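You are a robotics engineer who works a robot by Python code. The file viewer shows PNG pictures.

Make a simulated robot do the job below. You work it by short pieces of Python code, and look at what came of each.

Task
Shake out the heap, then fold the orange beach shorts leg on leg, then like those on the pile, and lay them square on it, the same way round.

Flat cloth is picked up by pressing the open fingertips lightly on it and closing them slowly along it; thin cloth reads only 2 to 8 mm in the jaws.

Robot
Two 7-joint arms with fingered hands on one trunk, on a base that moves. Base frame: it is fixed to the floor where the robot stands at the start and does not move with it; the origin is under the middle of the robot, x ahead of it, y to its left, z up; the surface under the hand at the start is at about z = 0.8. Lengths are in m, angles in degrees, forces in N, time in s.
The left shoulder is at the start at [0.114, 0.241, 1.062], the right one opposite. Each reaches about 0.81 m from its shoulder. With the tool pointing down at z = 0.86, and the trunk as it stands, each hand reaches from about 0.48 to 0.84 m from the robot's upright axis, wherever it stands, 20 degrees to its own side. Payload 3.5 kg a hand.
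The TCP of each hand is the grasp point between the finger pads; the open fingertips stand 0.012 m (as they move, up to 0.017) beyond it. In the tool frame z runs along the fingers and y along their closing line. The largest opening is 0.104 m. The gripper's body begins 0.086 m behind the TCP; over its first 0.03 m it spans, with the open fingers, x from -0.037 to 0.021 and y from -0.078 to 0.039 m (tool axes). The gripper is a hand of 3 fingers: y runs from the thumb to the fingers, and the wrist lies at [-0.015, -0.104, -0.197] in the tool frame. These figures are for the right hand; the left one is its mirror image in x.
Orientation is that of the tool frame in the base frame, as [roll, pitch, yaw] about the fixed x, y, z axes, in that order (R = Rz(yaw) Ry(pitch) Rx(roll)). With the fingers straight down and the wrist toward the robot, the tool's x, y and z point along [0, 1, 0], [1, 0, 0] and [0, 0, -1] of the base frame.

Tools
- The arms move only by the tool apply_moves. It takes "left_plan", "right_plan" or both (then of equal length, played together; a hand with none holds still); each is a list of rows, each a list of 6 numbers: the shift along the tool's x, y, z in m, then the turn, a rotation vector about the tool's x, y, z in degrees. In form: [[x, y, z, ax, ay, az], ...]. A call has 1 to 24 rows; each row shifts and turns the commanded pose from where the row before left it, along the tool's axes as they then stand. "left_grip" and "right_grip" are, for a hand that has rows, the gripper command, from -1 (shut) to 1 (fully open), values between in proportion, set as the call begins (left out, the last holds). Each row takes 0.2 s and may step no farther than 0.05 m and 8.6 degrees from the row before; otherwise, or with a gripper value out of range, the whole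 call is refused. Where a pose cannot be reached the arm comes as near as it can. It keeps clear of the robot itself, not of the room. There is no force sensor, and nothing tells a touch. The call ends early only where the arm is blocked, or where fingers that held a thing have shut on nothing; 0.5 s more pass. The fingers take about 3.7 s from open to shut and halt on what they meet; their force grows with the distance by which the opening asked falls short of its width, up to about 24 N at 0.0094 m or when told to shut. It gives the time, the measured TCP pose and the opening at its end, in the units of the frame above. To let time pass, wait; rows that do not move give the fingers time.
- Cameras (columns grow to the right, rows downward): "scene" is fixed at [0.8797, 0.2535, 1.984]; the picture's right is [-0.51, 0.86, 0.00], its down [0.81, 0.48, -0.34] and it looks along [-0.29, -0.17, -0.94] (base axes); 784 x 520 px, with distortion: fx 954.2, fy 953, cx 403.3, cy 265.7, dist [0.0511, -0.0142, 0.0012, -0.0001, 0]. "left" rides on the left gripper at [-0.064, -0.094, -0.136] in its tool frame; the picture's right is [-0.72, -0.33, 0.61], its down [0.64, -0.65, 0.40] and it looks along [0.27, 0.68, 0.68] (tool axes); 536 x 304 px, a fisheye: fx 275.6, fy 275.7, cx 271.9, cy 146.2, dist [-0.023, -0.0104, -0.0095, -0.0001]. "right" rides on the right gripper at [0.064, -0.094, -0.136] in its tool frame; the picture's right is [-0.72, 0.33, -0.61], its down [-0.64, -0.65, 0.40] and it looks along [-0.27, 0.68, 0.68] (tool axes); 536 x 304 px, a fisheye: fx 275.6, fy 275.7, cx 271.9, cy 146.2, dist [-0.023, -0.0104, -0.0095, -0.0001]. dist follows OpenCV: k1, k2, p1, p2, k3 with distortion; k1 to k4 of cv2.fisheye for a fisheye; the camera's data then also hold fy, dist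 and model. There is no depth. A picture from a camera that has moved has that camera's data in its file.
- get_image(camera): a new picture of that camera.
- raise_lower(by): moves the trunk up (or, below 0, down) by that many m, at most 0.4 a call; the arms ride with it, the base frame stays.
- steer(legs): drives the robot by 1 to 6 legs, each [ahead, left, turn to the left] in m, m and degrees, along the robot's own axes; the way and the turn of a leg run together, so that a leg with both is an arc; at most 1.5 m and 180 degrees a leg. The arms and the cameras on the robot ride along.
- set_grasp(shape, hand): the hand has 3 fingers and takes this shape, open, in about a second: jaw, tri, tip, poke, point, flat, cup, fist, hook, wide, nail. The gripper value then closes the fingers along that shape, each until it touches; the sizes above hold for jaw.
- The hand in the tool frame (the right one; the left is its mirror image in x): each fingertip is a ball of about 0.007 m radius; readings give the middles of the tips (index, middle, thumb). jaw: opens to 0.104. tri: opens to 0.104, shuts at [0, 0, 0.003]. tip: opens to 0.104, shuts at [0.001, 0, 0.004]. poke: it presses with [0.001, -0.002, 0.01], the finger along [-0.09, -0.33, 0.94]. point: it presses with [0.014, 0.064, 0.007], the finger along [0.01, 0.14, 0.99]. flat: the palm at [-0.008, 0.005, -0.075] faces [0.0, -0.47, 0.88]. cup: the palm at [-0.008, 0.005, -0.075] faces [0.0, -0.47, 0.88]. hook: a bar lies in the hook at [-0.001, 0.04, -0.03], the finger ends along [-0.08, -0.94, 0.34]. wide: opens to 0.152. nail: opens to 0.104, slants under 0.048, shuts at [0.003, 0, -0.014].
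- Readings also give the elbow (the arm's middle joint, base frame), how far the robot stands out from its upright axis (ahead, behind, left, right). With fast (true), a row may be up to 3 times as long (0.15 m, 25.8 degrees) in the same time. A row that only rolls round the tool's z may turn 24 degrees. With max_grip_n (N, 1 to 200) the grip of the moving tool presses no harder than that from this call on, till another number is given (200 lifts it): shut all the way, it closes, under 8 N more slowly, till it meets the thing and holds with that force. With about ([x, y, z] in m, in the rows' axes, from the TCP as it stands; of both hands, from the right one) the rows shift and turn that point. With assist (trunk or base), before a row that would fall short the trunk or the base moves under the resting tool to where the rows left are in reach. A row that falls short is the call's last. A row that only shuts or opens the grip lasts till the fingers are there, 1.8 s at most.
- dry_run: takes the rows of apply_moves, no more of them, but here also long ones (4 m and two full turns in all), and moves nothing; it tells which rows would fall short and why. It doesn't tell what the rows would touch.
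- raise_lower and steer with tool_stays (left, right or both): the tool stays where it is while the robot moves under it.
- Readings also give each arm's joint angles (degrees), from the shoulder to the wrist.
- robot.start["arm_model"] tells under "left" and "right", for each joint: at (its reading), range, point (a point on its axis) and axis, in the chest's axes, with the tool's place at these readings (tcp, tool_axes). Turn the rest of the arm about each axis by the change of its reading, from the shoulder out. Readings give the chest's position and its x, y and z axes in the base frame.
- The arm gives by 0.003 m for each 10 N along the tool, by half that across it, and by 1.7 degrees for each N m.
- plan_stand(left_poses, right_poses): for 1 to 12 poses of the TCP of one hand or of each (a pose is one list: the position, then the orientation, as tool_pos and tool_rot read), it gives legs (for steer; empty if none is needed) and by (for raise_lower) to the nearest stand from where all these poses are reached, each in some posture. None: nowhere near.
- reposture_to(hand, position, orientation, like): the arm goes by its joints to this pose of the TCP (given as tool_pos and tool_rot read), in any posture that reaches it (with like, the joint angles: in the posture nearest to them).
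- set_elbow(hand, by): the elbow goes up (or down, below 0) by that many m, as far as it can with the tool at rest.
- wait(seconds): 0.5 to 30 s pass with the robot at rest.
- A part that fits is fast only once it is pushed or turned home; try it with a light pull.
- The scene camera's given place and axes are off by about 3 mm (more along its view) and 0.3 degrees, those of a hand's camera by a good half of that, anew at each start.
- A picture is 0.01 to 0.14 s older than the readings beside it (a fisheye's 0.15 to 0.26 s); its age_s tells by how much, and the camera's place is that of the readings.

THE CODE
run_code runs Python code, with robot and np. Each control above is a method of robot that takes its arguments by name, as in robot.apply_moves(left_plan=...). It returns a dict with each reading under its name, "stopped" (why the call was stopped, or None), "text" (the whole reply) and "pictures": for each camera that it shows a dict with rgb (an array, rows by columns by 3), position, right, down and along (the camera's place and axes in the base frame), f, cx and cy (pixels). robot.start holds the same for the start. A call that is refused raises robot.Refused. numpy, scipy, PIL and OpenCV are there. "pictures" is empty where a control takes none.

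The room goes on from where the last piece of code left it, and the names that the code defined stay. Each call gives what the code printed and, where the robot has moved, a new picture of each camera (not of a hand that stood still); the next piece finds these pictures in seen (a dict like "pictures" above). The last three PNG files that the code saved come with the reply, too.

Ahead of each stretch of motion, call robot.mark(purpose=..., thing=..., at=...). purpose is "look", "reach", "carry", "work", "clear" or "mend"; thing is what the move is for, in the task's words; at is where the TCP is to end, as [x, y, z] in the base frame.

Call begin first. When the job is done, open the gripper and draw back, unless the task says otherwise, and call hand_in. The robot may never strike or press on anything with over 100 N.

Request:
begin()

```text
The code runs in /workdir/runs/start0.
time: 0.0
left_tool_pos: [0.4282, 0.3496, 1.0797]
left_tool_rot: [-180.0, 0.1, 90.1]
left_grip_width: 0.1037
left_shape: jaw
left_fingertips: [[-0.0066, 0.058, 0.0035], [0.0113, 0.0591, 0.0045], [-0.0004, -0.0586, 0.0022]]
left_joint angles: [140.0, 80.6, -77.9, 123.8, 95.2, -98.3, 43.7]
left_elbow: [0.174, 0.534, 1.111]
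right_tool_pos: [0.519, -0.0558, 1.0962]
right_tool_rot: [-180.0, 0.0, 90.0]
right_grip_width: 0.1037
right_shape: jaw
right_fingertips: [[0.0069, 0.0586, 0.0031], [-0.0106, 0.0588, 0.0038], [-0.0002, -0.0591, 0.0016]]
right_joint angles: [135.3, 23.1, -80.6, 100.6, 84.8, -97.7, 76.5]
right_elbow: [0.362, -0.333, 1.21]
trunk travel left (down, up): [-0.162, 0.593]
robot x, y, heading: [0.0002, -0.0013, -0.2]
stands out: [0.6, 0.24, 0.6, 0.39]
chest position: [0.0952, 0.0, 1.0675]
chest axes: [[0.9644, 0.0, -0.2644], [0.0, 1.0, 0.0], [0.2644, 0.0, 0.9644]]
at 0 s; pictures: scene, right, left
```

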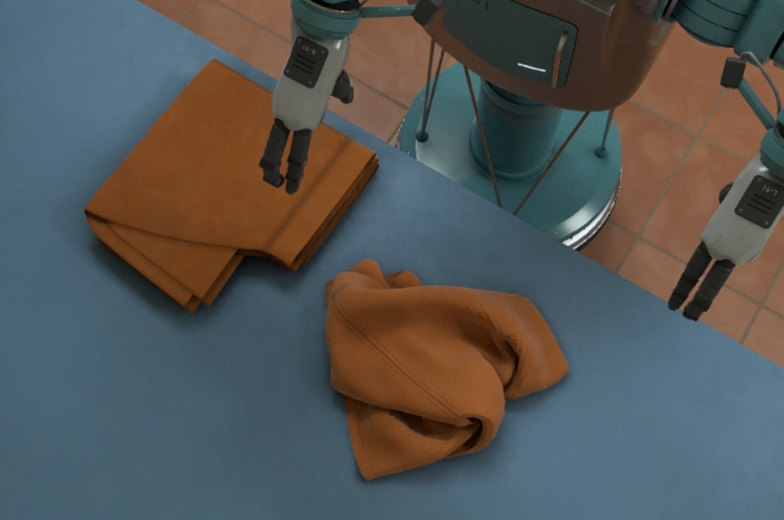

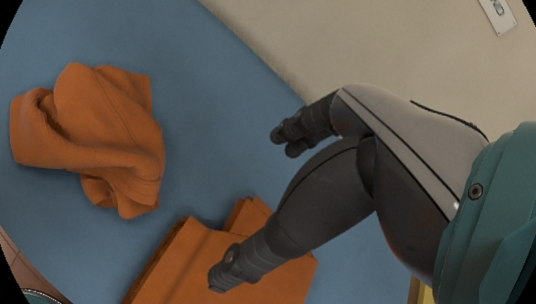

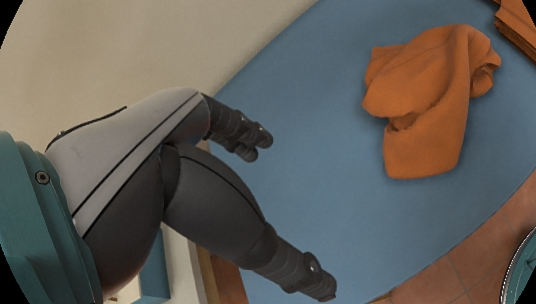

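```python
import cv2, json
from PIL import Image
from scipy.spatial.transform import Rotation as Rot
S=robot.start
print(S.keys())
for k,v in S['pictures'].items():
    print(k,{a:(b if a!='rgb' else b.shape) for a,b in v.items()})
print(S['arm_model'])
print(S['text'])
```

```text
dict_keys(['stopped', 'text', 'time', 'left_tool_pos', 'left_tool_rot', 'left_grip_width', 'left_shape', 'left_fingertips', 'left_joint angles', 'left_elbow', 'right_tool_pos', 'right_tool_rot', 'right_grip_width', 'right_shape', 'right_fingertips', 'right_joint angles', 'right_elbow', 'trunk travel left (down, up)', 'robot x, y, heading', 'stands out', 'chest position', 'chest axes', 'pictures', 'arm_model'])
scene {'position': array([0.8797, 0.2535, 1.984 ]), 'right': array([-0.5091,  0.8607,  0.    ]), 'down': array([ 0.8094,  0.4787, -0.3401]), 'along': array([-0.2927, -0.1731, -0.9404]), 'f': 954.2, 'cx': 403.3, 'cy': 265.7, 'fy': 953.0, 'dist': array([ 0.0511, -0.0142,  0.0012, -0.0001,  0.    ]), 'model': 'radial', 'age_s': 0.117, 'rgb': (520, 784, 3)}
right {'position': array([0.4251, 0.0079, 1.2323]), 'right': array([ 0.3255, -0.7199,  0.613 ]), 'down': array([-0.6522, -0.6403, -0.4056]), 'along': array([ 0.6845, -0.2679, -0.678 ]), 'f': 275.6, 'cx': 271.9, 'cy': 146.2, 'fy': 275.7, 'dist': array([-0.023 , -0.0104, -0.0095, -0.0001]), 'model': 'fisheye', 'age_s': 0.251, 'rgb': (304, 536, 3)}
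left {'position': array([0.3351, 0.2854, 1.2154]), 'right': array([-0.3246, -0.7203, -0.613 ]), 'down': array([-0.6533,  0.6394, -0.4054]), 'along': array([ 0.6839,  0.2689, -0.6781]), 'f': 275.6, 'cx': 271.9, 'cy': 146.2, 'fy': 275.7, 'dist': array([-0.023 , -0.0104, -0.0095, -0.0001]), 'model': 'fisheye', 'age_s': 0.185, 'rgb': (304, 536, 3)}
{'left': {'at': [139.96, 80.62, -77.94, 123.76, 95.16, -98.27, 43.67], 'range': [[-66.0, 170.0], [-23.0, 147.0], [-147.0, 147.0], [2.0, 144.0], [-164.0, 164.0], [-115.0, 115.0], [-172.0, 172.0]], 'point': [[0.02, 0.1735, 0.0], [0.02, 0.2405, 0.0], [0.0295, 0.3298, 0.0113], [0.0649, 0.5335, 0.0627], [0.1037, 0.4939, 0.1381], [0.1652, 0.365, 0.2624], [0.2087, 0.3649, 0.2288]], 'axis': [[0.0, -1.0, 0.0], [-0.7656, 0.0, 0.6433], [-0.1049, -0.9866, -0.1248], [0.8813, -0.0341, -0.4713], [-0.3248, 0.6808, -0.6565], [-0.4212, -0.7256, -0.5441], [-0.7913, 0.0008, 0.6115]], 'slides': [False, False, False, False, False, False, False], 'tcp': [0.318, 0.3496, 0.0998], 'tool_axes': [[-0.0014, 1.0, -0.0031], [0.9645, 0.0022, 0.264], [0.264, -0.0026, -0.9645]]}, 'right': {'at': [135.32, 23.14, -80.6, 100.61, 84.83, -97.67, 76.55], 'range': [[-66.0, 170.0], [-23.0, 147.0], [-147.0, 147.0], [2.0, 144.0], [-164.0, 164.0], [-115.0, 115.0], [-172.0, 172.0]], 'point': [[0.02, -0.1735, 0.0], [0.02, -0.2405, 0.0], [0.0785, -0.2761, 0.0592], [0.2195, -0.333, 0.2084], [0.2417, -0.2534, 0.2524], [0.2483, -0.0709, 0.3023], [0.2918, -0.0709, 0.2687]], 'axis': [[0.0, -1.0, 0.0], [0.711, 0.0, -0.7032], [0.6466, -0.393, 0.6538], [-0.7466, -0.1503, 0.6481], [0.0347, 0.964, 0.2635], [0.5945, -0.2318, 0.77], [0.7916, 0.0001, -0.6111]], 'slides': [False, False, False, False, False, False, False], 'tcp': [0.4011, -0.0558, 0.1397], 'tool_axes': [[-0.0006, 1.0, -0.0007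], [0.9644, 0.0008, 0.2644], [0.2644, -0.0005, -0.9644]]}}
time: 0.0
left_tool_pos: [0.4282, 0.3496, 1.0797]
left_tool_rot: [-180.0, 0.1, 90.1]
left_grip_width: 0.1037
left_shape: jaw
left_fingertips: [[-0.0066, 0.058, 0.0035], [0.0113, 0.0591, 0.0045], [-0.0004, -0.0586, 0.0022]]
left_joint angles: [140.0, 80.6, -77.9, 123.8, 95.2, -98.3, 43.7]
left_elbow: [0.174, 0.534, 1.111]
right_tool_pos: [0.519, -0.0558, 1.0962]
right_tool_rot: [-180.0, 0.0, 90.0]
right_grip_width: 0.1037
right_shape: jaw
right_fingertips: [[0.0069, 0.0586, 0.0031], [-0.0106, 0.0588, 0.0038], [-0.0002, -0.0591, 0.0016]]
right_joint angles: [135.3, 23.1, -80.6, 100.6, 84.8, -97.7, 76.5]
right_elbow: [0.362, -0.333, 1.21]
trunk travel left (down, up): [-0.162, 0.593]
robot x, y, heading: [0.0002, -0.0013, -0.2]
stands out: [0.6, 0.24, 0.6, 0.39]
chest position: [0.0952, 0.0, 1.0675]
chest axes: [[0.9644, 0.0, -0.2644], [0.0, 1.0, 0.0], [0.2644, 0.0, 0.9644]]
at 0 s; pictures: none, as the robot has not moved
```

```python
def Kof(c): return np.array([[c['f'],0,c['cx']],[0,c['fy'],c['cy']],[0,0,1.]])
def Rof(c): return np.array([c['right'],c['down'],c['along']])
def proj(c,P):
    P=np.asarray(P,float).reshape(-1,3)
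    X=(P-c['position'])@Rof(c).T
    if c['model']=='fisheye':
        r=np.hypot(X[:,0],X[:,1])+1e-12
        th=np.arctan2(r,X[:,2]); k=c['dist']
        td=th*(1+k[0]*th**2+k[1]*th**4+k[2]*th**6+k[3]*th**8)
        td=np.where(th>1.35,10,td)
        return np.c_[c['f']*td*X[:,0]/r+c['cx'],c['fy']*td*X[:,1]/r+c['cy']]
    x=X[:,0]/X[:,2];y=X[:,1]/X[:,2];k1,k2,p1,p2,k3=c['dist'];r2=x*x+y*y
    g=1+k1*r2+k2*r2**2+k3*r2**3
    xd=x*g+2*p1*x*y+p2*(r2+2*x*x); yd=y*g+p1*(r2+2*y*y)+2*p2*x*y
    return np.c_[c['f']*xd+c['cx'],c['fy']*yd+c['cy']]
def ray(c,uv):
    uv=np.asarray(uv,float).reshape(-1,1,2)
    if c['model']=='fisheye':
        n=cv2.fisheye.undistortPoints(uv,Kof(c),np.array(c['dist'],float).reshape(4,1))
    else:
        n=cv2.undistortPoints(uv,Kof(c),np.array(c['dist'],float))
    n=n.reshape(-1,2)
    d=np.c_[n,np.ones(len(n))]@Rof(c)
    return d/np.linalg.norm(d,axis=1,keepdims=True)
def onz(c,uv,z):
    d=ray(c,uv); t=(z-c['position'][2])/d[:,2]
    return c['position']+d*t[:,None]
def tri(obs):
    A=np.zeros((3,3));b=np.zeros(3)
    for c,uv in obs:
        d=ray(c,uv)[0];M=np.eye(3)-np.outer(d,d);A+=M;b+=M@c['position']
    p=np.linalg.solve(A,b)
    return p,[np.round(proj(c,p)[0]-uv,1) for c,uv in obs]
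def top(c,z=0.8,xr=(0.2,1.0),yr=(-0.5,0.6),s=1000,grid=True,name=None):
    # picture: up = +x, left = +y
    H=int((xr[1]-xr[0])*s);W=int((yr[1]-yr[0])*s)
    xs=xr[1]-(np.arange(H)+.5)/s; ys=yr[1]-(np.arange(W)+.5)/s
    X,Y=np.meshgrid(xs,ys,indexing='ij')
    uv=proj(c,np.c_[X.ravel(),Y.ravel(),np.full(X.size,z)]).astype(np.float32)
    im=cv2.remap(c['rgb'],uv[:,0].reshape(H,W),uv[:,1].reshape(H,W),cv2.INTER_CUBIC)
    im=np.clip((im/255.)**0.75*255,0,255).astype(np.uint8)
    if grid:
        ov=im.copy()
        for x in np.arange(np.ceil(xr[0]*10)/10,xr[1]+1e-6,0.1):
            r=int((xr[1]-x)*s);cv2.line(ov,(0,r),(W,r),(255,255,255),1)
        for y in np.arange(np.ceil(yr[0]*10)/10,yr[1]+1e-6,0.1):
            q=int((yr[1]-y)*s);cv2.line(ov,(q,0),(q,H),(255,255,255),1)
        im=cv2.addWeighted(ov,0.25,im,0.75,0)
        for x in np.arange(np.ceil(xr[0]*10)/10,xr[1]+1e-6,0.1):
            r=int((xr[1]-x)*s);cv2.putText(im,'x%.1f'%x,(2,r-2),0,0.45,(255,255,0),1)
        for y in np.arange(np.ceil(yr[0]*10)/10,yr[1]+1e-6,0.1):
            q=int((yr[1]-y)*s);cv2.putText(im,'y%.1f'%y,(q+2,12),0,0.45,(255,255,0),1)
    if name: Image.fromarray(im).save(name)
    return im
def crop(c,box,k,name,g=0.7,step=20):
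    x0,y0,x1,y1=box
    im=cv2.resize(c['rgb'][y0:y1,x0:x1],None,fx=k,fy=k,interpolation=cv2.INTER_CUBIC)
    im=np.clip((im/255.)**g*255,0,255).astype(np.uint8)
    for x in range((x0//step+1)*step,x1,step):
        q=int((x-x0+.5)*k);cv2.line(im,(q,0),(q,8),(255,255,0),1);cv2.putText(im,str(x),(q-12,20),0,0.38,(255,255,0),1)
    for y in range((y0//step+1)*step,y1,step):
        q=int((y-y0+.5)*k);cv2.line(im,(0,q),(8,q),(255,255,0),1);cv2.putText(im,str(y),(10,q+4),0,0.38,(255,255,0),1)
    Image.fromarray(im).save(name)
P0=S['pictures']
top(P0['scene'],name='a.png')
crop(P0['scene'],(300,240,590,500),4,'b.png')
crop(P0['scene'],(70,40,400,330),3.5,'c.png')
```

```text
at 0 s; pictures: a.png, b.png, c.png
```

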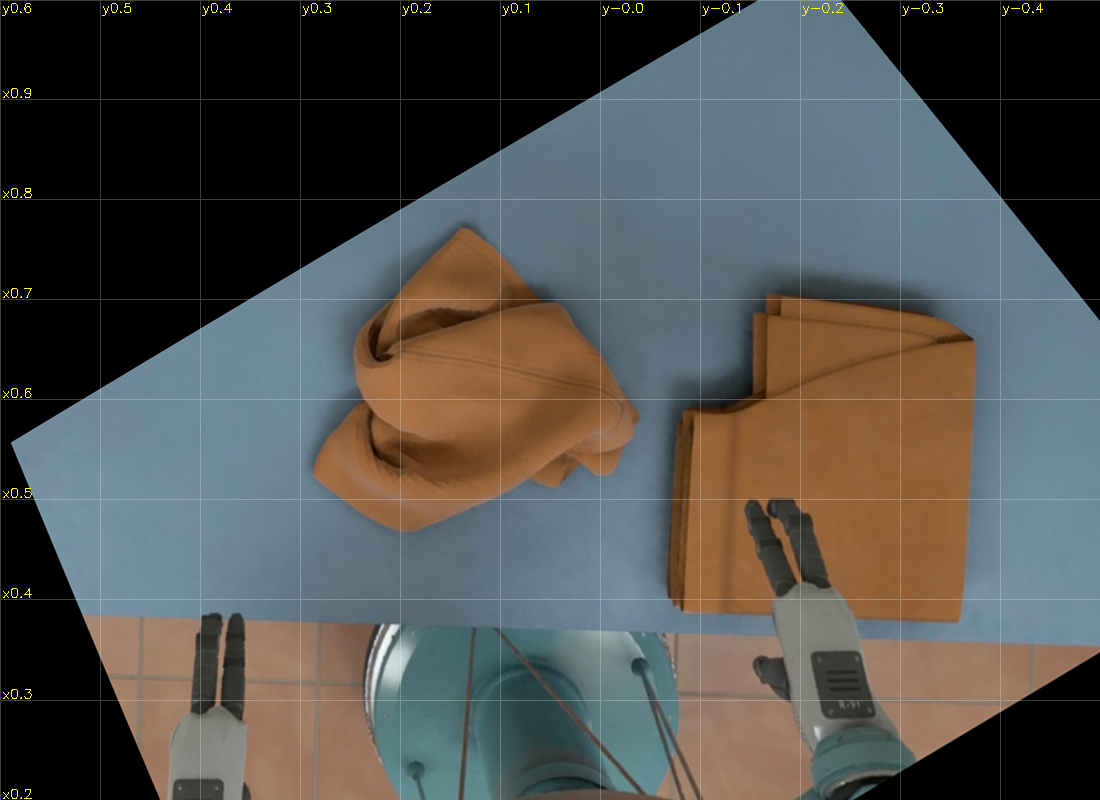

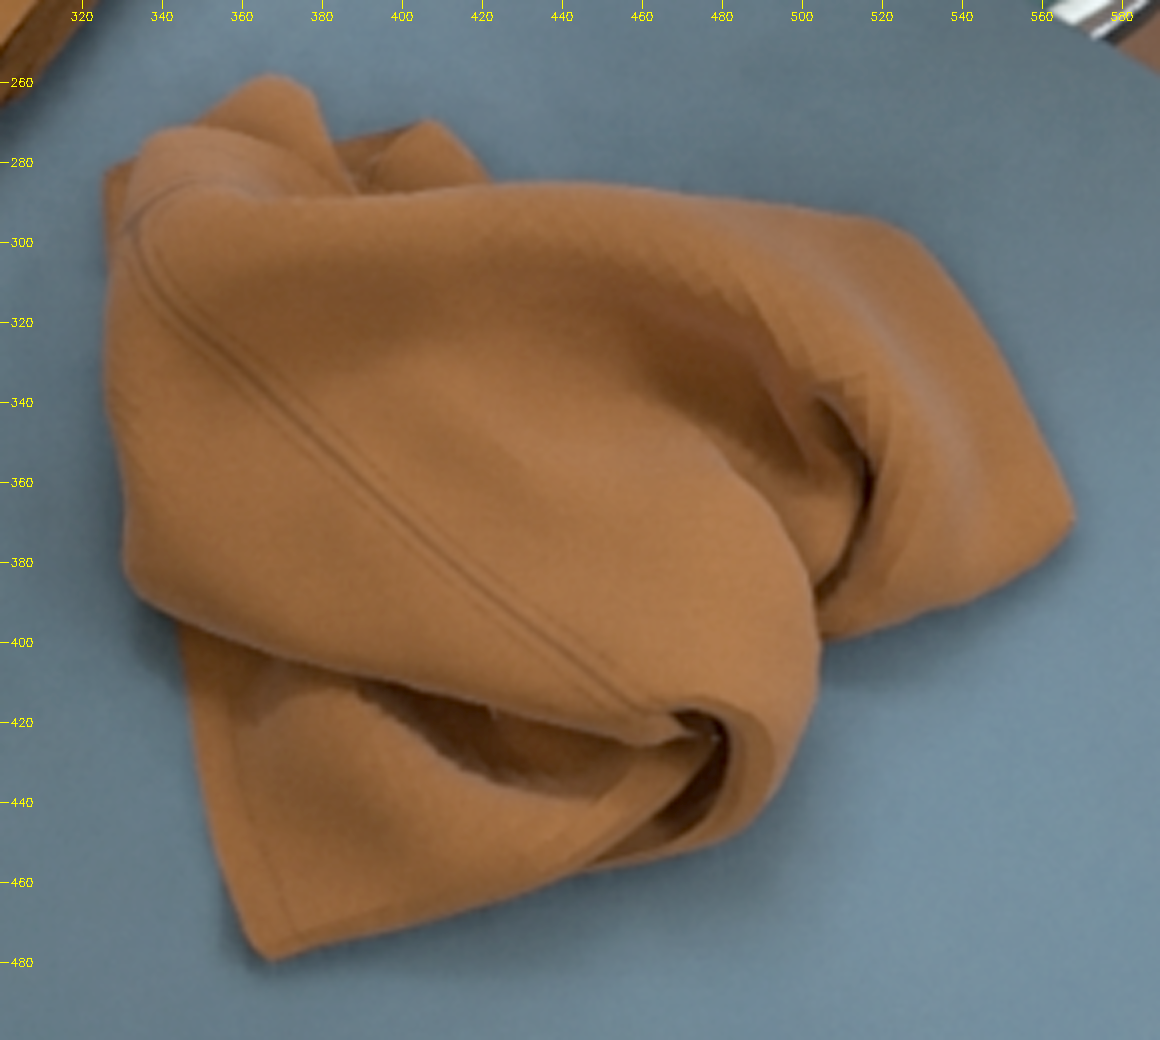

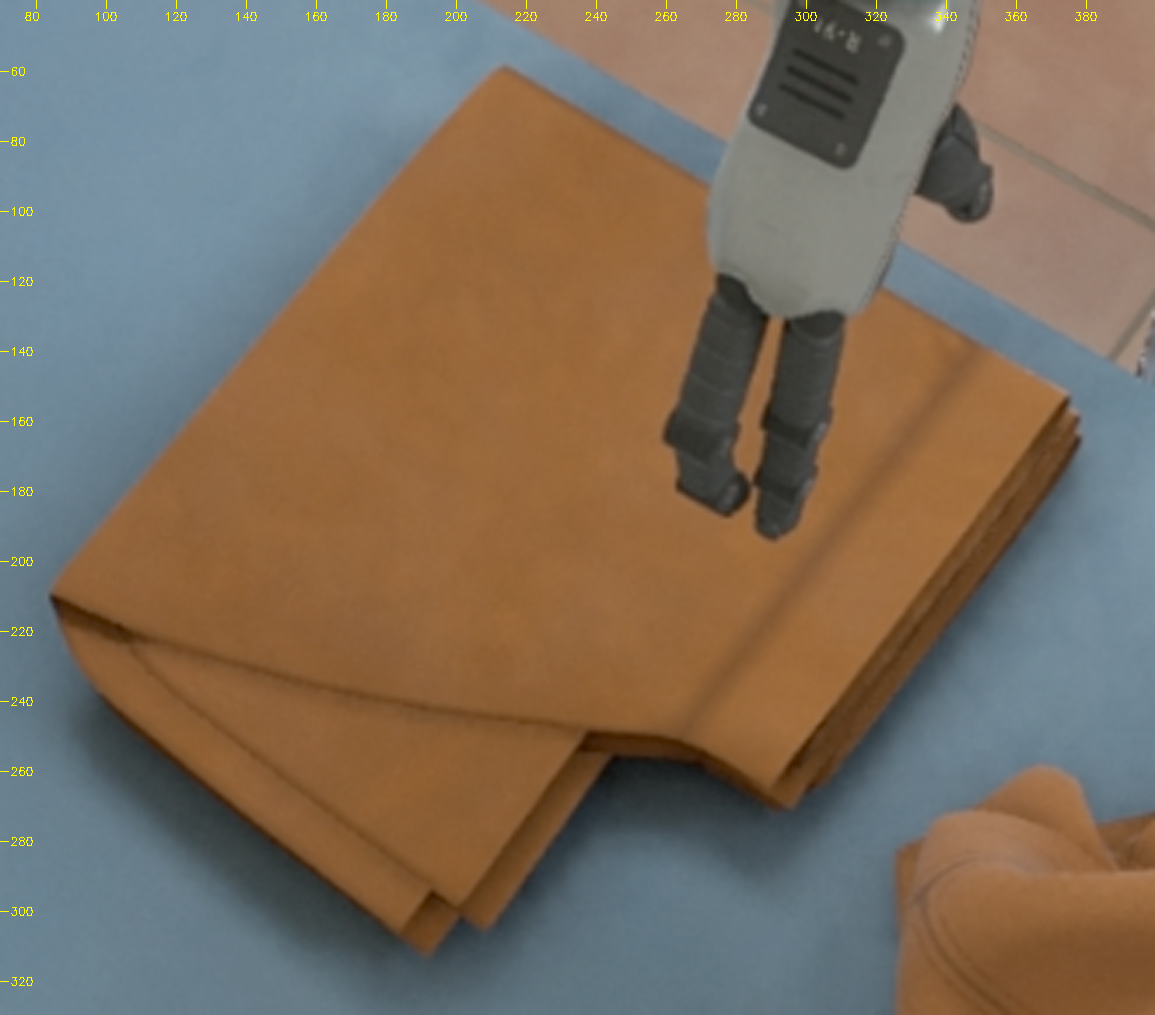

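```python
crop(P0['right'],(0,40,340,304),4,'a.png')
crop(P0['left'],(336,0,536,200),5,'b.png')
a=top(P0['right'],xr=(0.2,1.4),yr=(-0.9,0.9),s=400)
b=top(P0['left'],xr=(0.2,1.4),yr=(-0.9,0.9),s=400)
Image.fromarray(np.vstack([a,b])).save('c.png')
```

```text
at 0 s; pictures: a.png, b.png, c.png
```

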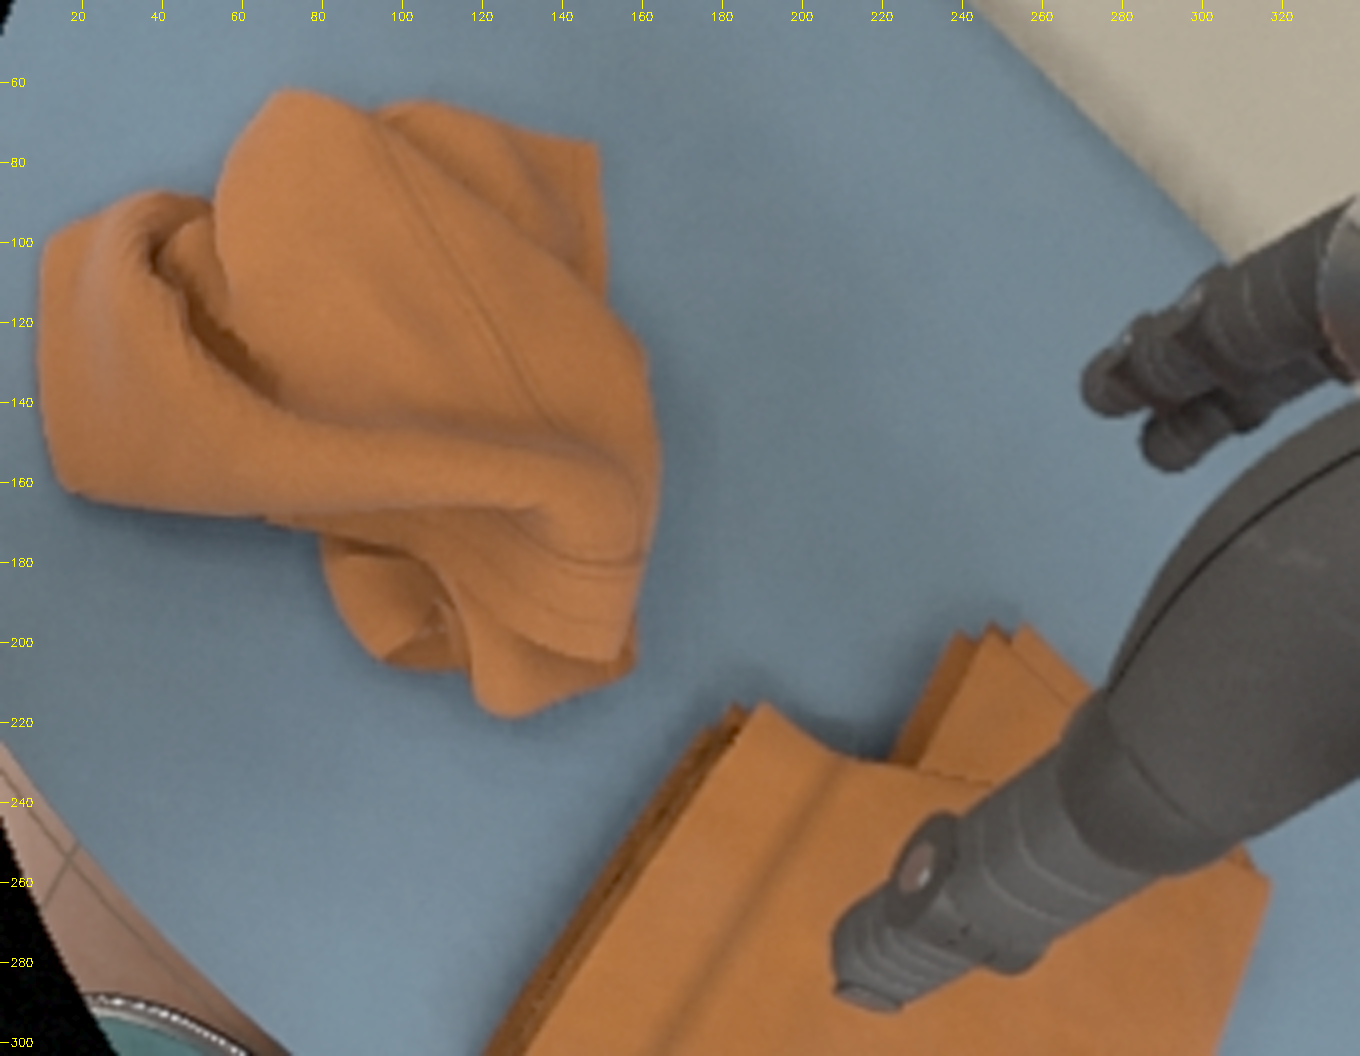

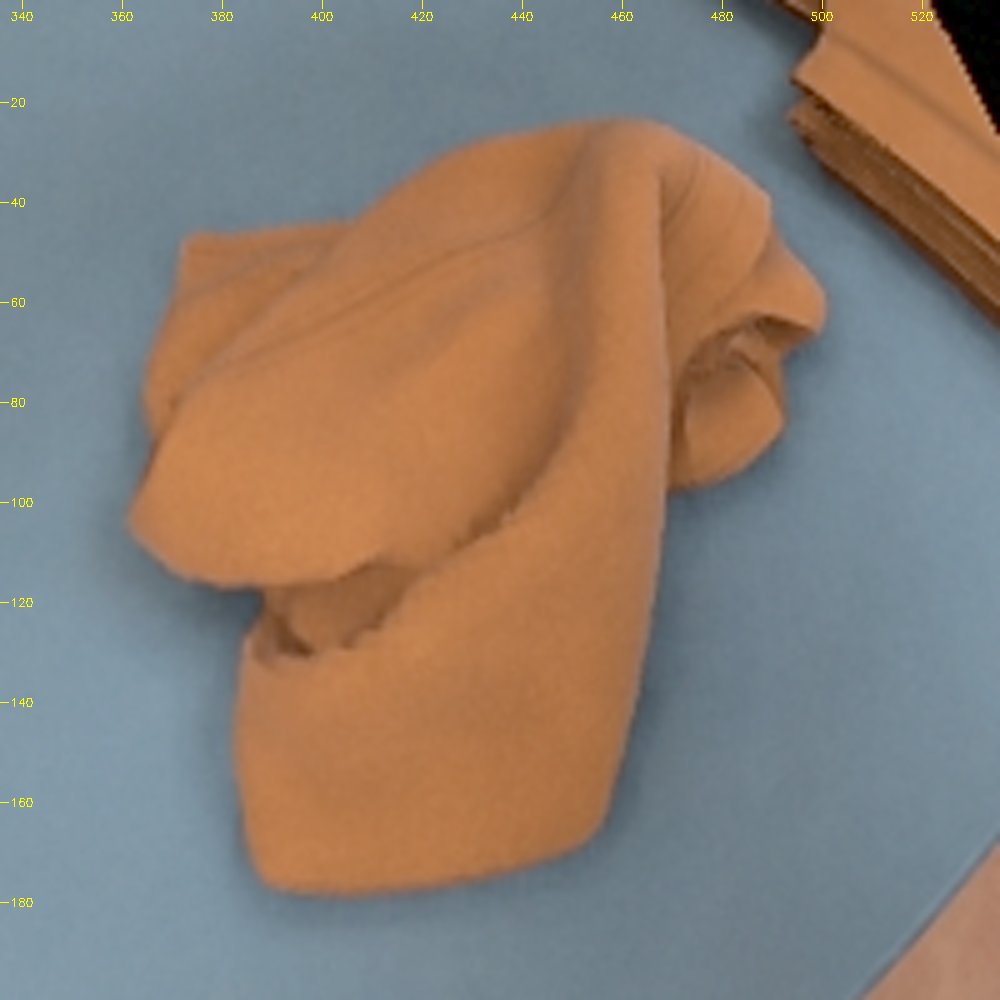

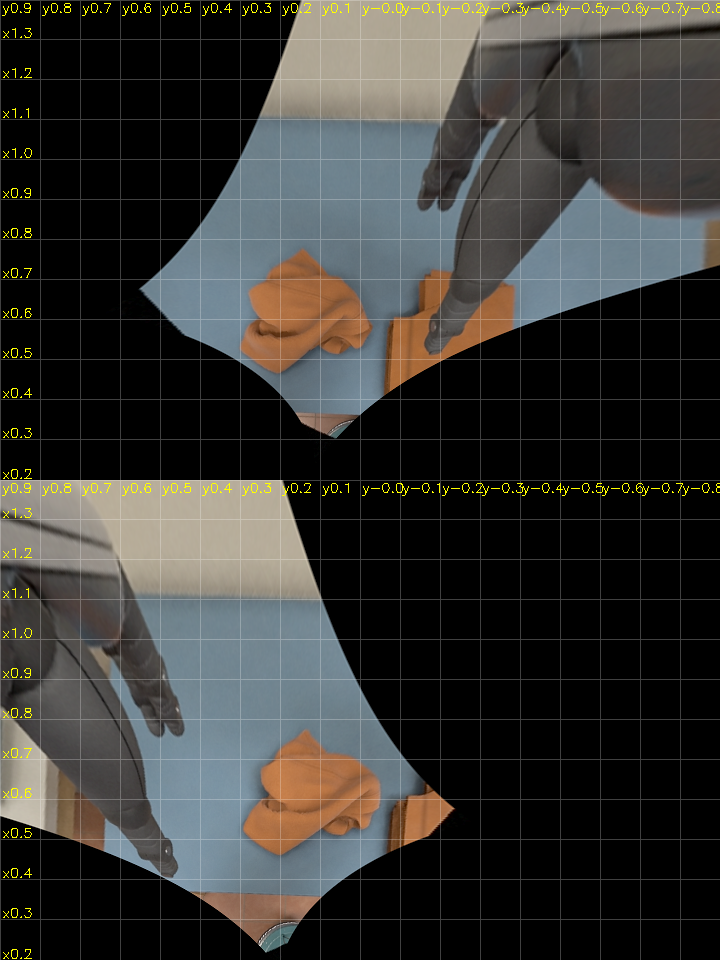

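```python
sc,rc,lc=P0['scene'],P0['right'],P0['left']
F={'hemcorner':[(sc,(366,479)),(rc,(149,75.5)),(lc,(373,46.5))],
'pile waist far top':[(sc,(290.5,266)),(rc,(190.5,215)),(lc,(494,15))],
'pile fold far':[(sc,(84.5,210)),(rc,(317,260))],
'pile hem A':[(sc,(200.5,299)),(rc,(247.5,197.5))],
'pile hem B':[(sc,(185,307)),(rc,(256,195.5))],
'pile hem C':[(sc,(208,305.5)),(rc,(239.5,197.5))],
'heap left':[(sc,(568,369)),(rc,(11,101)),(lc,(388,175))],
'heap waist corner':[(sc,(325.5,282)),(rc,(158,206))],
'heap bump1':[(sc,(368,259)),(rc,(127,218)),(lc,(500,62))],
'heap bump2':[(sc,(407,270)),(rc,(95,204)),(lc,(492,84))],
'seam top':[(sc,(335,305)),(rc,(150,153)),(lc,(451,33))],
}
for k,v in F.items():
    p,e=tri(v);print(k,np.round(p,3),e)
print(onz(sc,[(214,59),(375,153),(84.5,210),(290.5,266)],0.83))
print(onz(sc,[(140,0),(400,150),(580,253),(783,371)],0.8), onz(rc,[(0,225),(72,303)],0.8), onz(lc,[(535,169),(420,290)],0.8))
```

```text
hemcorner [0.772 0.138 0.808] [array([ 0.5, -0.9]), array([0.4, 1.1]), array([-1.3,  0. ])]
pile waist far top [ 0.592 -0.083  0.832] [array([ 1.2, -2.1]), array([1.7, 2.2]), array([-2.4,  0.3])]
pile fold far [ 0.666 -0.356  0.832] [array([0.2, 0.4]), array([0.2, 0.1])]
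pile hem A [ 0.69  -0.155  0.83 ] [array([1.2, 1. ]), array([0.9, 0.5])]
pile hem B [ 0.708 -0.169  0.826] [array([0.3, 0.3]), array([0.2, 0.1])]
pile hem C [ 0.69  -0.148  0.813] [array([1.4, 1. ]), array([1. , 0.6])]
heap left [0.525 0.29  0.808] [array([3.6, 0. ]), array([1. , 0.7]), array([ 0.4, -1.2])]
heap waist corner [ 0.583 -0.035  0.805] [array([3.1, 1.1]), array([2.4, 1. ])]
heap bump1 [ 0.529 -0.005  0.81 ] [array([2.1, 0.5]), array([1.1, 2.4]), array([-1.4, -0.8])]
heap bump2 [0.514 0.047 0.808] [array([ 2.7, -0.4]), array([1.8, 2.3]), array([-1.6, -0.6])]
seam top [0.619 0.02  0.855] [array([13. , 10.7]), array([3.9, 5.6]), array([ 2.5, -5.5])]
[[ 0.391064   -0.3411266   0.83      ]
 [ 0.40115487 -0.0736593   0.83      ]
 [ 0.66570661 -0.35691793  0.83      ]
 [ 0.59464096 -0.08347062  0.83      ]]
[[ 0.35153339 -0.50437244  0.8       ]
 [ 0.36721763 -0.05486798  0.8       ]
 [ 0.37665054  0.22773457  0.8       ]
 [ 0.38909188  0.51865285  0.8       ]] [[0.36866464 0.16110774 0.8       ]
 [0.36199948 0.00175284 0.8       ]] [[0.35737869 0.09674166 0.8       ]
 [0.342927   0.34622816 0.8       ]]
at 0 s; pictures: none, as the robot has not moved
```

```python
def enh(c,box,k,name=None,step=10,clip=3.0):
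    x0,y0,x1,y1=box
    im=cv2.resize(c['rgb'][y0:y1,x0:x1],None,fx=k,fy=k,interpolation=cv2.INTER_LANCZOS4)
    lab=cv2.cvtColor(im,cv2.COLOR_RGB2LAB)
    L=lab[...,0].astype(np.float32)
    L=L+1.5*(L-cv2.GaussianBlur(L,(0,0),k*2.5))
    lo,hi=np.percentile(L,[0.5,99.8]);L=np.clip((L-lo)/(hi-lo),0,1)*220+15
    lab[...,0]=L.astype(np.uint8)
    im=cv2.cvtColor(lab,cv2.COLOR_LAB2RGB)
    for x in range((x0//step+1)*step,x1,step):
        q=int((x-x0+.5)*k);cv2.line(im,(q,0),(q,8),(255,255,0),1);cv2.putText(im,str(x),(q-12,20),0,0.38,(255,255,0),1)
    for y in range((y0//step+1)*step,y1,step):
        q=int((y-y0+.5)*k);cv2.line(im,(0,q),(8,q),(255,255,0),1);cv2.putText(im,str(y),(10,q+4),0,0.38,(255,255,0),1)
    if name: Image.fromarray(im).save(name)
    return im
enh(sc,(315,245,445,345),8,'a.png')
enh(rc,(65,135,175,228),9,'b.png')
enh(lc,(430,10,515,110),9,'c.png')
```

```text
at 0 s; pictures: a.png, b.png, c.png
```

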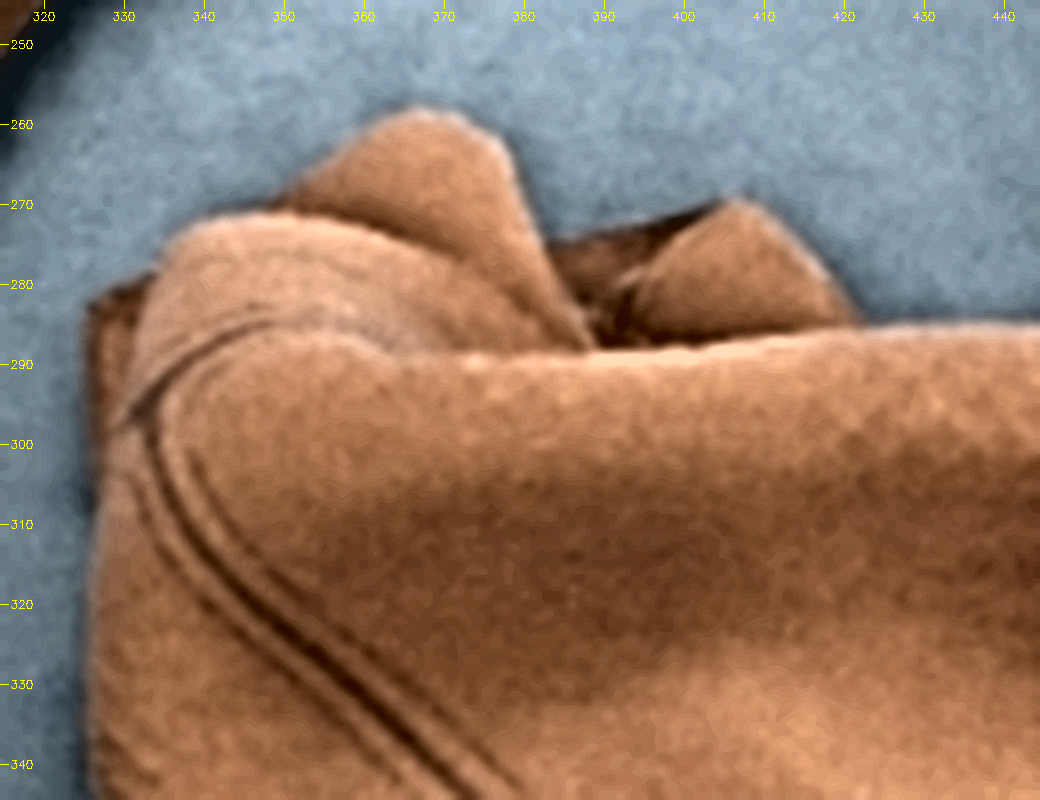

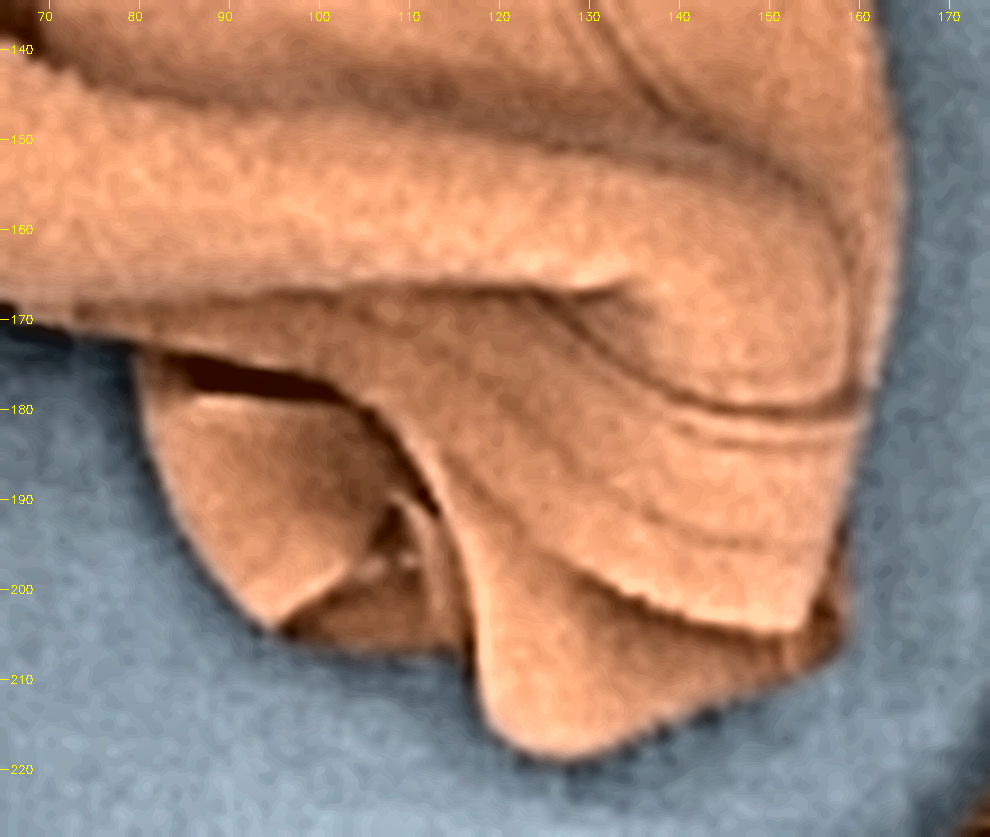

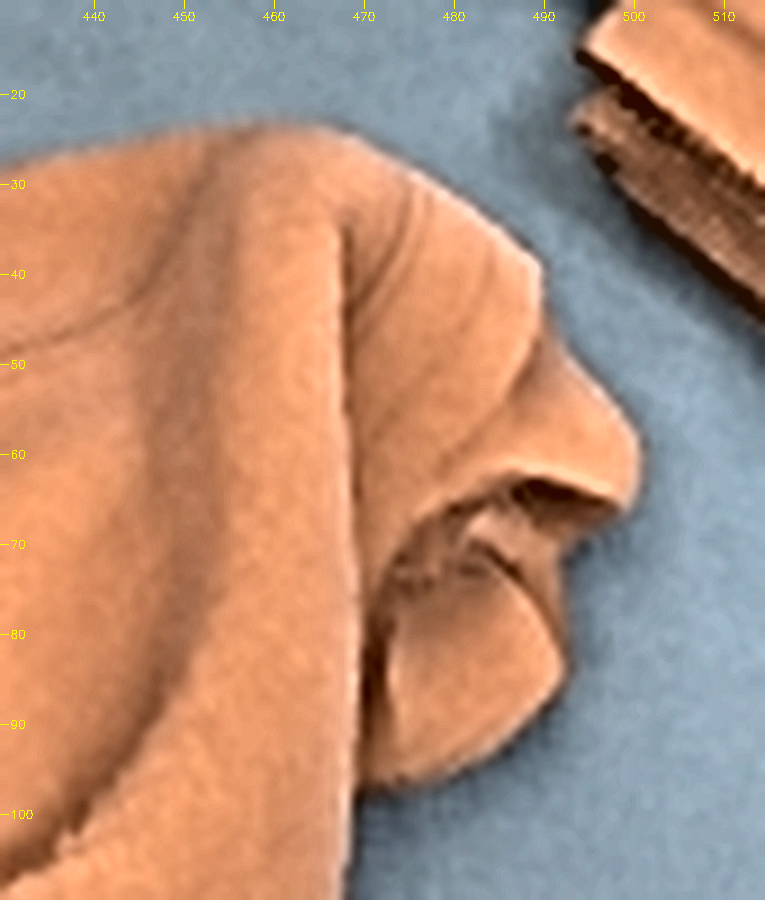

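```python
F={'junction':[(sc,(333,296)),(rc,(159,178)),(lc,(475,29))],
'edge':[(sc,(338,274)),(rc,(153,204)),(lc,(489.5,40))],
'edge2':[(sc,(362,273)),(rc,(132,200)),(lc,(485,54))],
'band low':[(sc,(350,284)),(rc,(140,179)),(lc,(471,41))],
}
for k,v in F.items():
    p,e=tri(v);print(k,np.round(p,3),e)
ims=[]
for z in (0.83,0.85,0.87,0.89):
    ims.append(np.hstack([top(c,z=z,xr=(0.5,0.7),yr=(-0.07,0.13),s=1500) for c in (sc,rc,lc)]))
Image.fromarray(np.vstack(ims)).save('a.png')

AM=S['arm_model']
def rpy2R(r): return Rot.from_euler('xyz',r,degrees=True).as_matrix()
def R2rpy(R): return Rot.from_matrix(R).as_euler('xyz',degrees=True)
R0=np.array([[0,1,0],[1,0,0],[0,0,-1.]]).T
def Rz(a): return Rot.from_euler('z',a,degrees=True).as_matrix()
def Ry(a): return Rot.from_euler('y',a,degrees=True).as_matrix()
def Rx(a): return Rot.from_euler('x',a,degrees=True).as_matrix()
def ori(yaw=0,pitch=0,roll=0,spin=0):
    # pitch>0: fingers point forward; yaw about the vertical; roll about the forward axis; spin about tool z
    return Rz(yaw)@Rx(roll)@Ry(-pitch)@R0@Rz(spin)
def fk(h,q,pts=False):
    m=AM[h];T=np.eye(4);PP=[]
    for i in range(7):
        a=np.array(m['axis'][i]);a=a/np.linalg.norm(a);p=np.array(m['point'][i])
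        PP.append(T[:3,:3]@p+T[:3,3])
        R=Rot.from_rotvec(a*np.radians(q[i]-m['at'][i])).as_matrix()
        M=np.eye(4);M[:3,:3]=R;M[:3,3]=p-R@p;T=T@M
    p=T[:3,:3]@np.array(m['tcp'])+T[:3,3];R=T[:3,:3]@np.array(m['tool_axes']).T
    return (p,R,np.array(PP)) if pts else (p,R)
C=np.array(S['chest axes']).T;cp=np.array(S['chest position'])
for h in ('left','right'):
    p,R,PP=fk(h,S[h+'_joint angles'],True);print(h,C@p+cp,np.round(C@R,2),np.round(PP@C.T+cp,3))
```

```text
junction [ 0.601 -0.011  0.842] [array([ 2.5, -1.7]), array([1.5, 5. ]), array([-4.4, -0.9])]
edge [ 0.57  -0.025  0.823] [array([ 1.8, -0. ]), array([0.9, 3. ]), array([-2. , -0.8])]
edge2 [0.555 0.005 0.821] [array([3.8, 3.3]), array([1.4, 2. ]), array([ 0.6, -1.6])]
band low [0.582 0.011 0.844] [array([7.8, 5.9]), array([3.2, 3.6]), array([ 1.2, -2.8])]
left [0.42802788 0.34933595 1.07994342] [[-0.  1.  0.]
 [ 1.  0. -0.]
 [-0.  0. -1.]] [[0.114 0.174 1.062]
 [0.114 0.24  1.062]
 [0.127 0.33  1.071]
 [0.174 0.533 1.111]
 [0.232 0.494 1.173]
 [0.324 0.365 1.277]
 [0.357 0.365 1.233]]
right [ 0.51896608 -0.05572222  1.09601785] [[-0.  1.  0.]
 [ 1.  0. -0.]
 [-0.  0. -1.]] [[ 0.114 -0.174  1.062]
 [ 0.114 -0.24   1.062]
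 [ 0.187 -0.276  1.104]
 [ 0.362 -0.333  1.21 ]
 [ 0.395 -0.253  1.247]
 [ 0.415 -0.071  1.293]
 [ 0.448 -0.071  1.249]]
at 0 s; pictures: a.png
```

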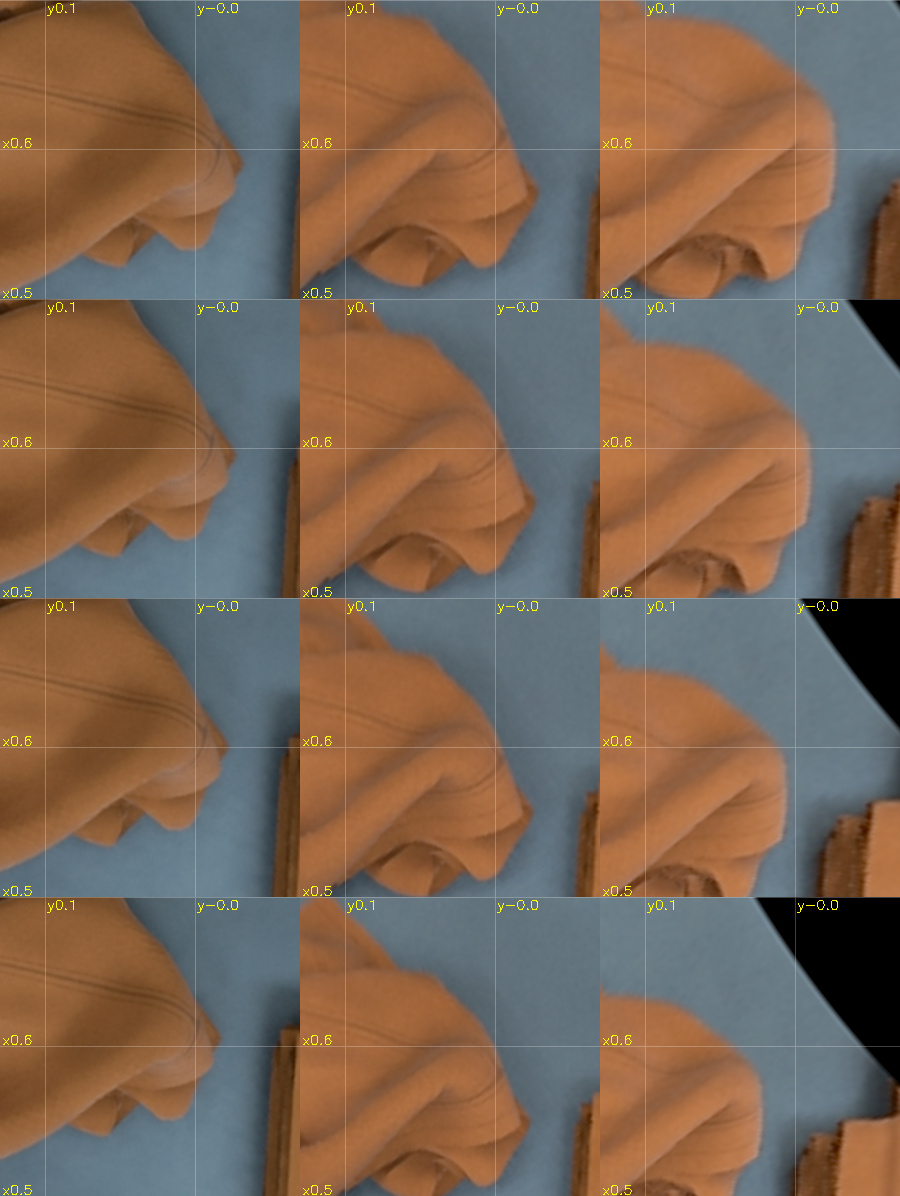

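```python
from scipy.spatial.transform import Slerp
from scipy.interpolate import PchipInterpolator
ST=dict(S)
CMD={}
def sync(hs=('left','right')):
    for h in hs: CMD[h]=(np.array(ST[h+'_tool_pos'],float),rpy2R(ST[h+'_tool_rot']))
sync()
def upd(r,show=True):
    global LAST
    LAST=r
    for k,v in r.items():
        if k not in('pictures',): ST[k]=v
    if show:
        print('t',r['time'],'stopped',r['stopped'],'base',r.get('robot x, y, heading'),'chest',r.get('chest position'))
        for h in('left','right'):
            print(' ',h,r[h+'_tool_pos'],r[h+'_tool_rot'],'w',r[h+'_grip_width'],'q',r[h+'_joint angles'],'el',r[h+'_elbow'])
    return r
def dense(h,wps,start=None,smooth=True):
    p0,Rr=start if start is not None else CMD[h]
    Ps=[p0];Rs=[Rr]
    for p,R in wps:
        Ps.append(np.array(p,float) if p is not None else Ps[-1]);Rs.append(R if R is not None else Rs[-1])
    t=np.arange(len(Ps));tt=np.linspace(0,t[-1],60*t[-1]+1)
    Ps=np.array(Ps)
    if smooth and len(Ps)>2: P=PchipInterpolator(t,Ps)(tt) if smooth=='p' else np.array([np.interp(tt,t,Ps[:,i]) for i in range(3)]).T
    else: P=np.array([np.interp(tt,t,Ps[:,i]) for i in range(3)]).T
    return P,Slerp(t,Rot.from_matrix(Rs))(tt)
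def mkrows(paths,step=0.04,ang=7.5,smooth=True,start=None):
    D={h:dense(h,w,None if start is None else start[h],smooth) for h,w in paths.items()}
    cost=0
    for h,(P,R) in D.items():
        c=np.maximum(np.linalg.norm(np.diff(P,axis=0),axis=1)/step,np.degrees((R[:-1].inv()*R[1:]).magnitude())/ang)
        cost=np.maximum(cost,c)
    s=np.r_[0,np.cumsum(cost+1e-9)];n=max(1,int(np.ceil(s[-1]-1e-3)))
    idx=np.interp(np.linspace(0,s[-1],n+1),s,np.arange(len(s)))
    rows={};poses={}
    for h,(P,R) in D.items():
        ii=np.arange(len(P));Pk=np.array([np.interp(idx,ii,P[:,i]) for i in range(3)]).T;Rk=Slerp(ii,R)(np.clip(idx,0,ii[-1])).as_matrix()
        rows[h]=[[float(v) for v in np.r_[Rk[i].T@(Pk[i+1]-Pk[i]),Rot.from_matrix(Rk[i].T@Rk[i+1]).as_rotvec(degrees=True)]] for i in range(n)]
        poses[h]=list(zip(Pk[1:],Rk[1:]))
    return rows,poses,n
def dry(left=None,right=None,step=0.06,ang=12,**kw):
    paths={h:w for h,w in(('left',left),('right',right)) if w is not None}
    while True:
        rows,poses,n=mkrows(paths,step,ang,**kw)
        if n<=24:break
        step*=1.15;ang*=1.15
    r=robot.dry_run(**{h+'_plan':rows[h] for h in rows})
    print(n,'rows:',r['text'] if isinstance(r,dict) else r);return r
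def go(left=None,right=None,lg=None,rg=None,step=0.04,ang=7.5,smooth=True,show=True,**kw):
    paths={h:w for h,w in(('left',left),('right',right)) if w is not None}
    rows,poses,n=mkrows(paths,step,ang,smooth)
    nc=int(np.ceil(n/24));m=int(np.ceil(n/nc))
    for a in range(0,n,m):
        args={h+'_plan':rows[h][a:a+m] for h in rows}
        if a==0:
            if lg is not None:args['left_grip']=lg
            if rg is not None:args['right_grip']=rg
        r=upd(robot.apply_moves(**args,**kw),show and a+m>=n)
        bad=r['stopped'] is not None
        for h in rows:
            CMD[h]=poses[h][min(a+m,n)-1]
            e=np.linalg.norm(CMD[h][0]-r[h+'_tool_pos'])
            if e>0.012: bad=True;print('off',h,e)
        if bad:
            print(r['text']);sync(rows.keys());return False
    return True
def grip(lg=None,rg=None,n=1,show=True,**kw):
    args={}
    if lg is not None:args.update(left_plan=[[0]*6]*n,left_grip=lg)
    if rg is not None:args.update(right_plan=[[0]*6]*n,right_grip=rg)
    return upd(robot.apply_moves(**args,**kw),show)
def gv(w): return float(np.clip(2*w/0.104-1,-1,1))
dry(right=[((0.575,-0.045,0.94),ori(25))])
robot.mark(purpose='reach',thing='waistband of the orange beach shorts',at=[0.575,-0.045,0.94])
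go(right=[((0.575,-0.045,0.94),ori(25))],rg=gv(0.09))
print(LAST['text'])
```

```text
3 rows: every row is in reach
right fingertips at the last pose, as now bent (base frame): [[0.625, -0.015, 0.937], [0.633, -0.03, 0.936], [0.522, -0.07, 0.938]]
t 1.5 stopped None base [0.0002, -0.0013, -0.2] chest [0.095, 0.0002, 1.0678]
  left [0.4281, 0.3498, 1.0798] [-180.0, 0.2, 90.1] w 0.1037 q [139.9, 80.6, -78.0, 123.8, 95.1, -98.2, 43.7] el [0.174, 0.534, 1.111]
  right [0.5749, -0.0447, 0.9397] [-179.8, 0.1, 115.0] w 0.0883 q [114.5, 29.2, -87.3, 103.5, 70.6, -71.7, 53.4] el [0.388, -0.362, 1.108]
time: 1.5
left_tool_pos: [0.4281, 0.3498, 1.0798]
left_tool_rot: [-180.0, 0.2, 90.1]
left_grip_width: 0.1037
left_shape: jaw
left_fingertips: [[-0.0066, 0.058, 0.0035], [0.0113, 0.0591, 0.0045], [-0.0004, -0.0586, 0.0022]]
left_joint angles: [139.9, 80.6, -78.0, 123.8, 95.1, -98.2, 43.7]
left_elbow: [0.174, 0.534, 1.111]
right_tool_pos: [0.5749, -0.0447, 0.9397]
right_tool_rot: [-179.8, 0.1, 115.0]
right_grip_width: 0.0883
right_shape: jaw
right_fingertips: [[0.0061, 0.0525, 0.0038], [-0.0103, 0.052, 0.0046], [-0.0005, -0.0526, 0.0035]]
right_joint angles: [114.5, 29.2, -87.3, 103.5, 70.6, -71.7, 53.4]
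right_elbow: [0.388, -0.362, 1.108]
right joints allow a turn about the tool's z of: [130.0, -120.0]
trunk travel left (down, up): [-0.162, 0.593]
robot x, y, heading: [0.0002, -0.0013, -0.2]
stands out: [0.65, 0.24, 0.6, 0.42]
chest position: [0.095, 0.0002, 1.0678]
chest axes: [[0.9645, 0.0, -0.264], [0.0, 1.0, -0.0001], [0.264, 0.0001, 0.9645]]
at 2 s; pictures: scene, right
```

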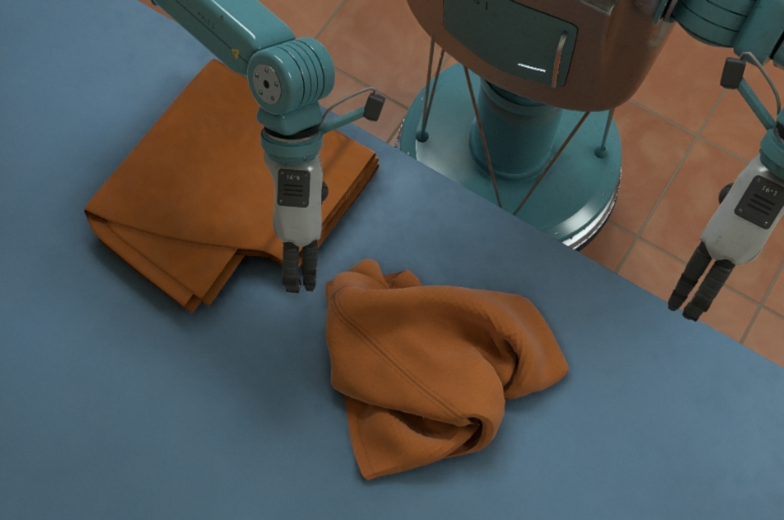

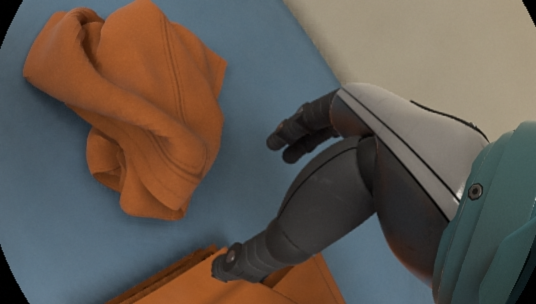

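```python
P1=dict(seen)
enh(P1['right'],(75,90,235,230),7,'a.png')
crop(P1['right'],(75,90,235,230),7,'b.png',step=10)
```

```text
at 2 s; pictures: a.png, b.png
```

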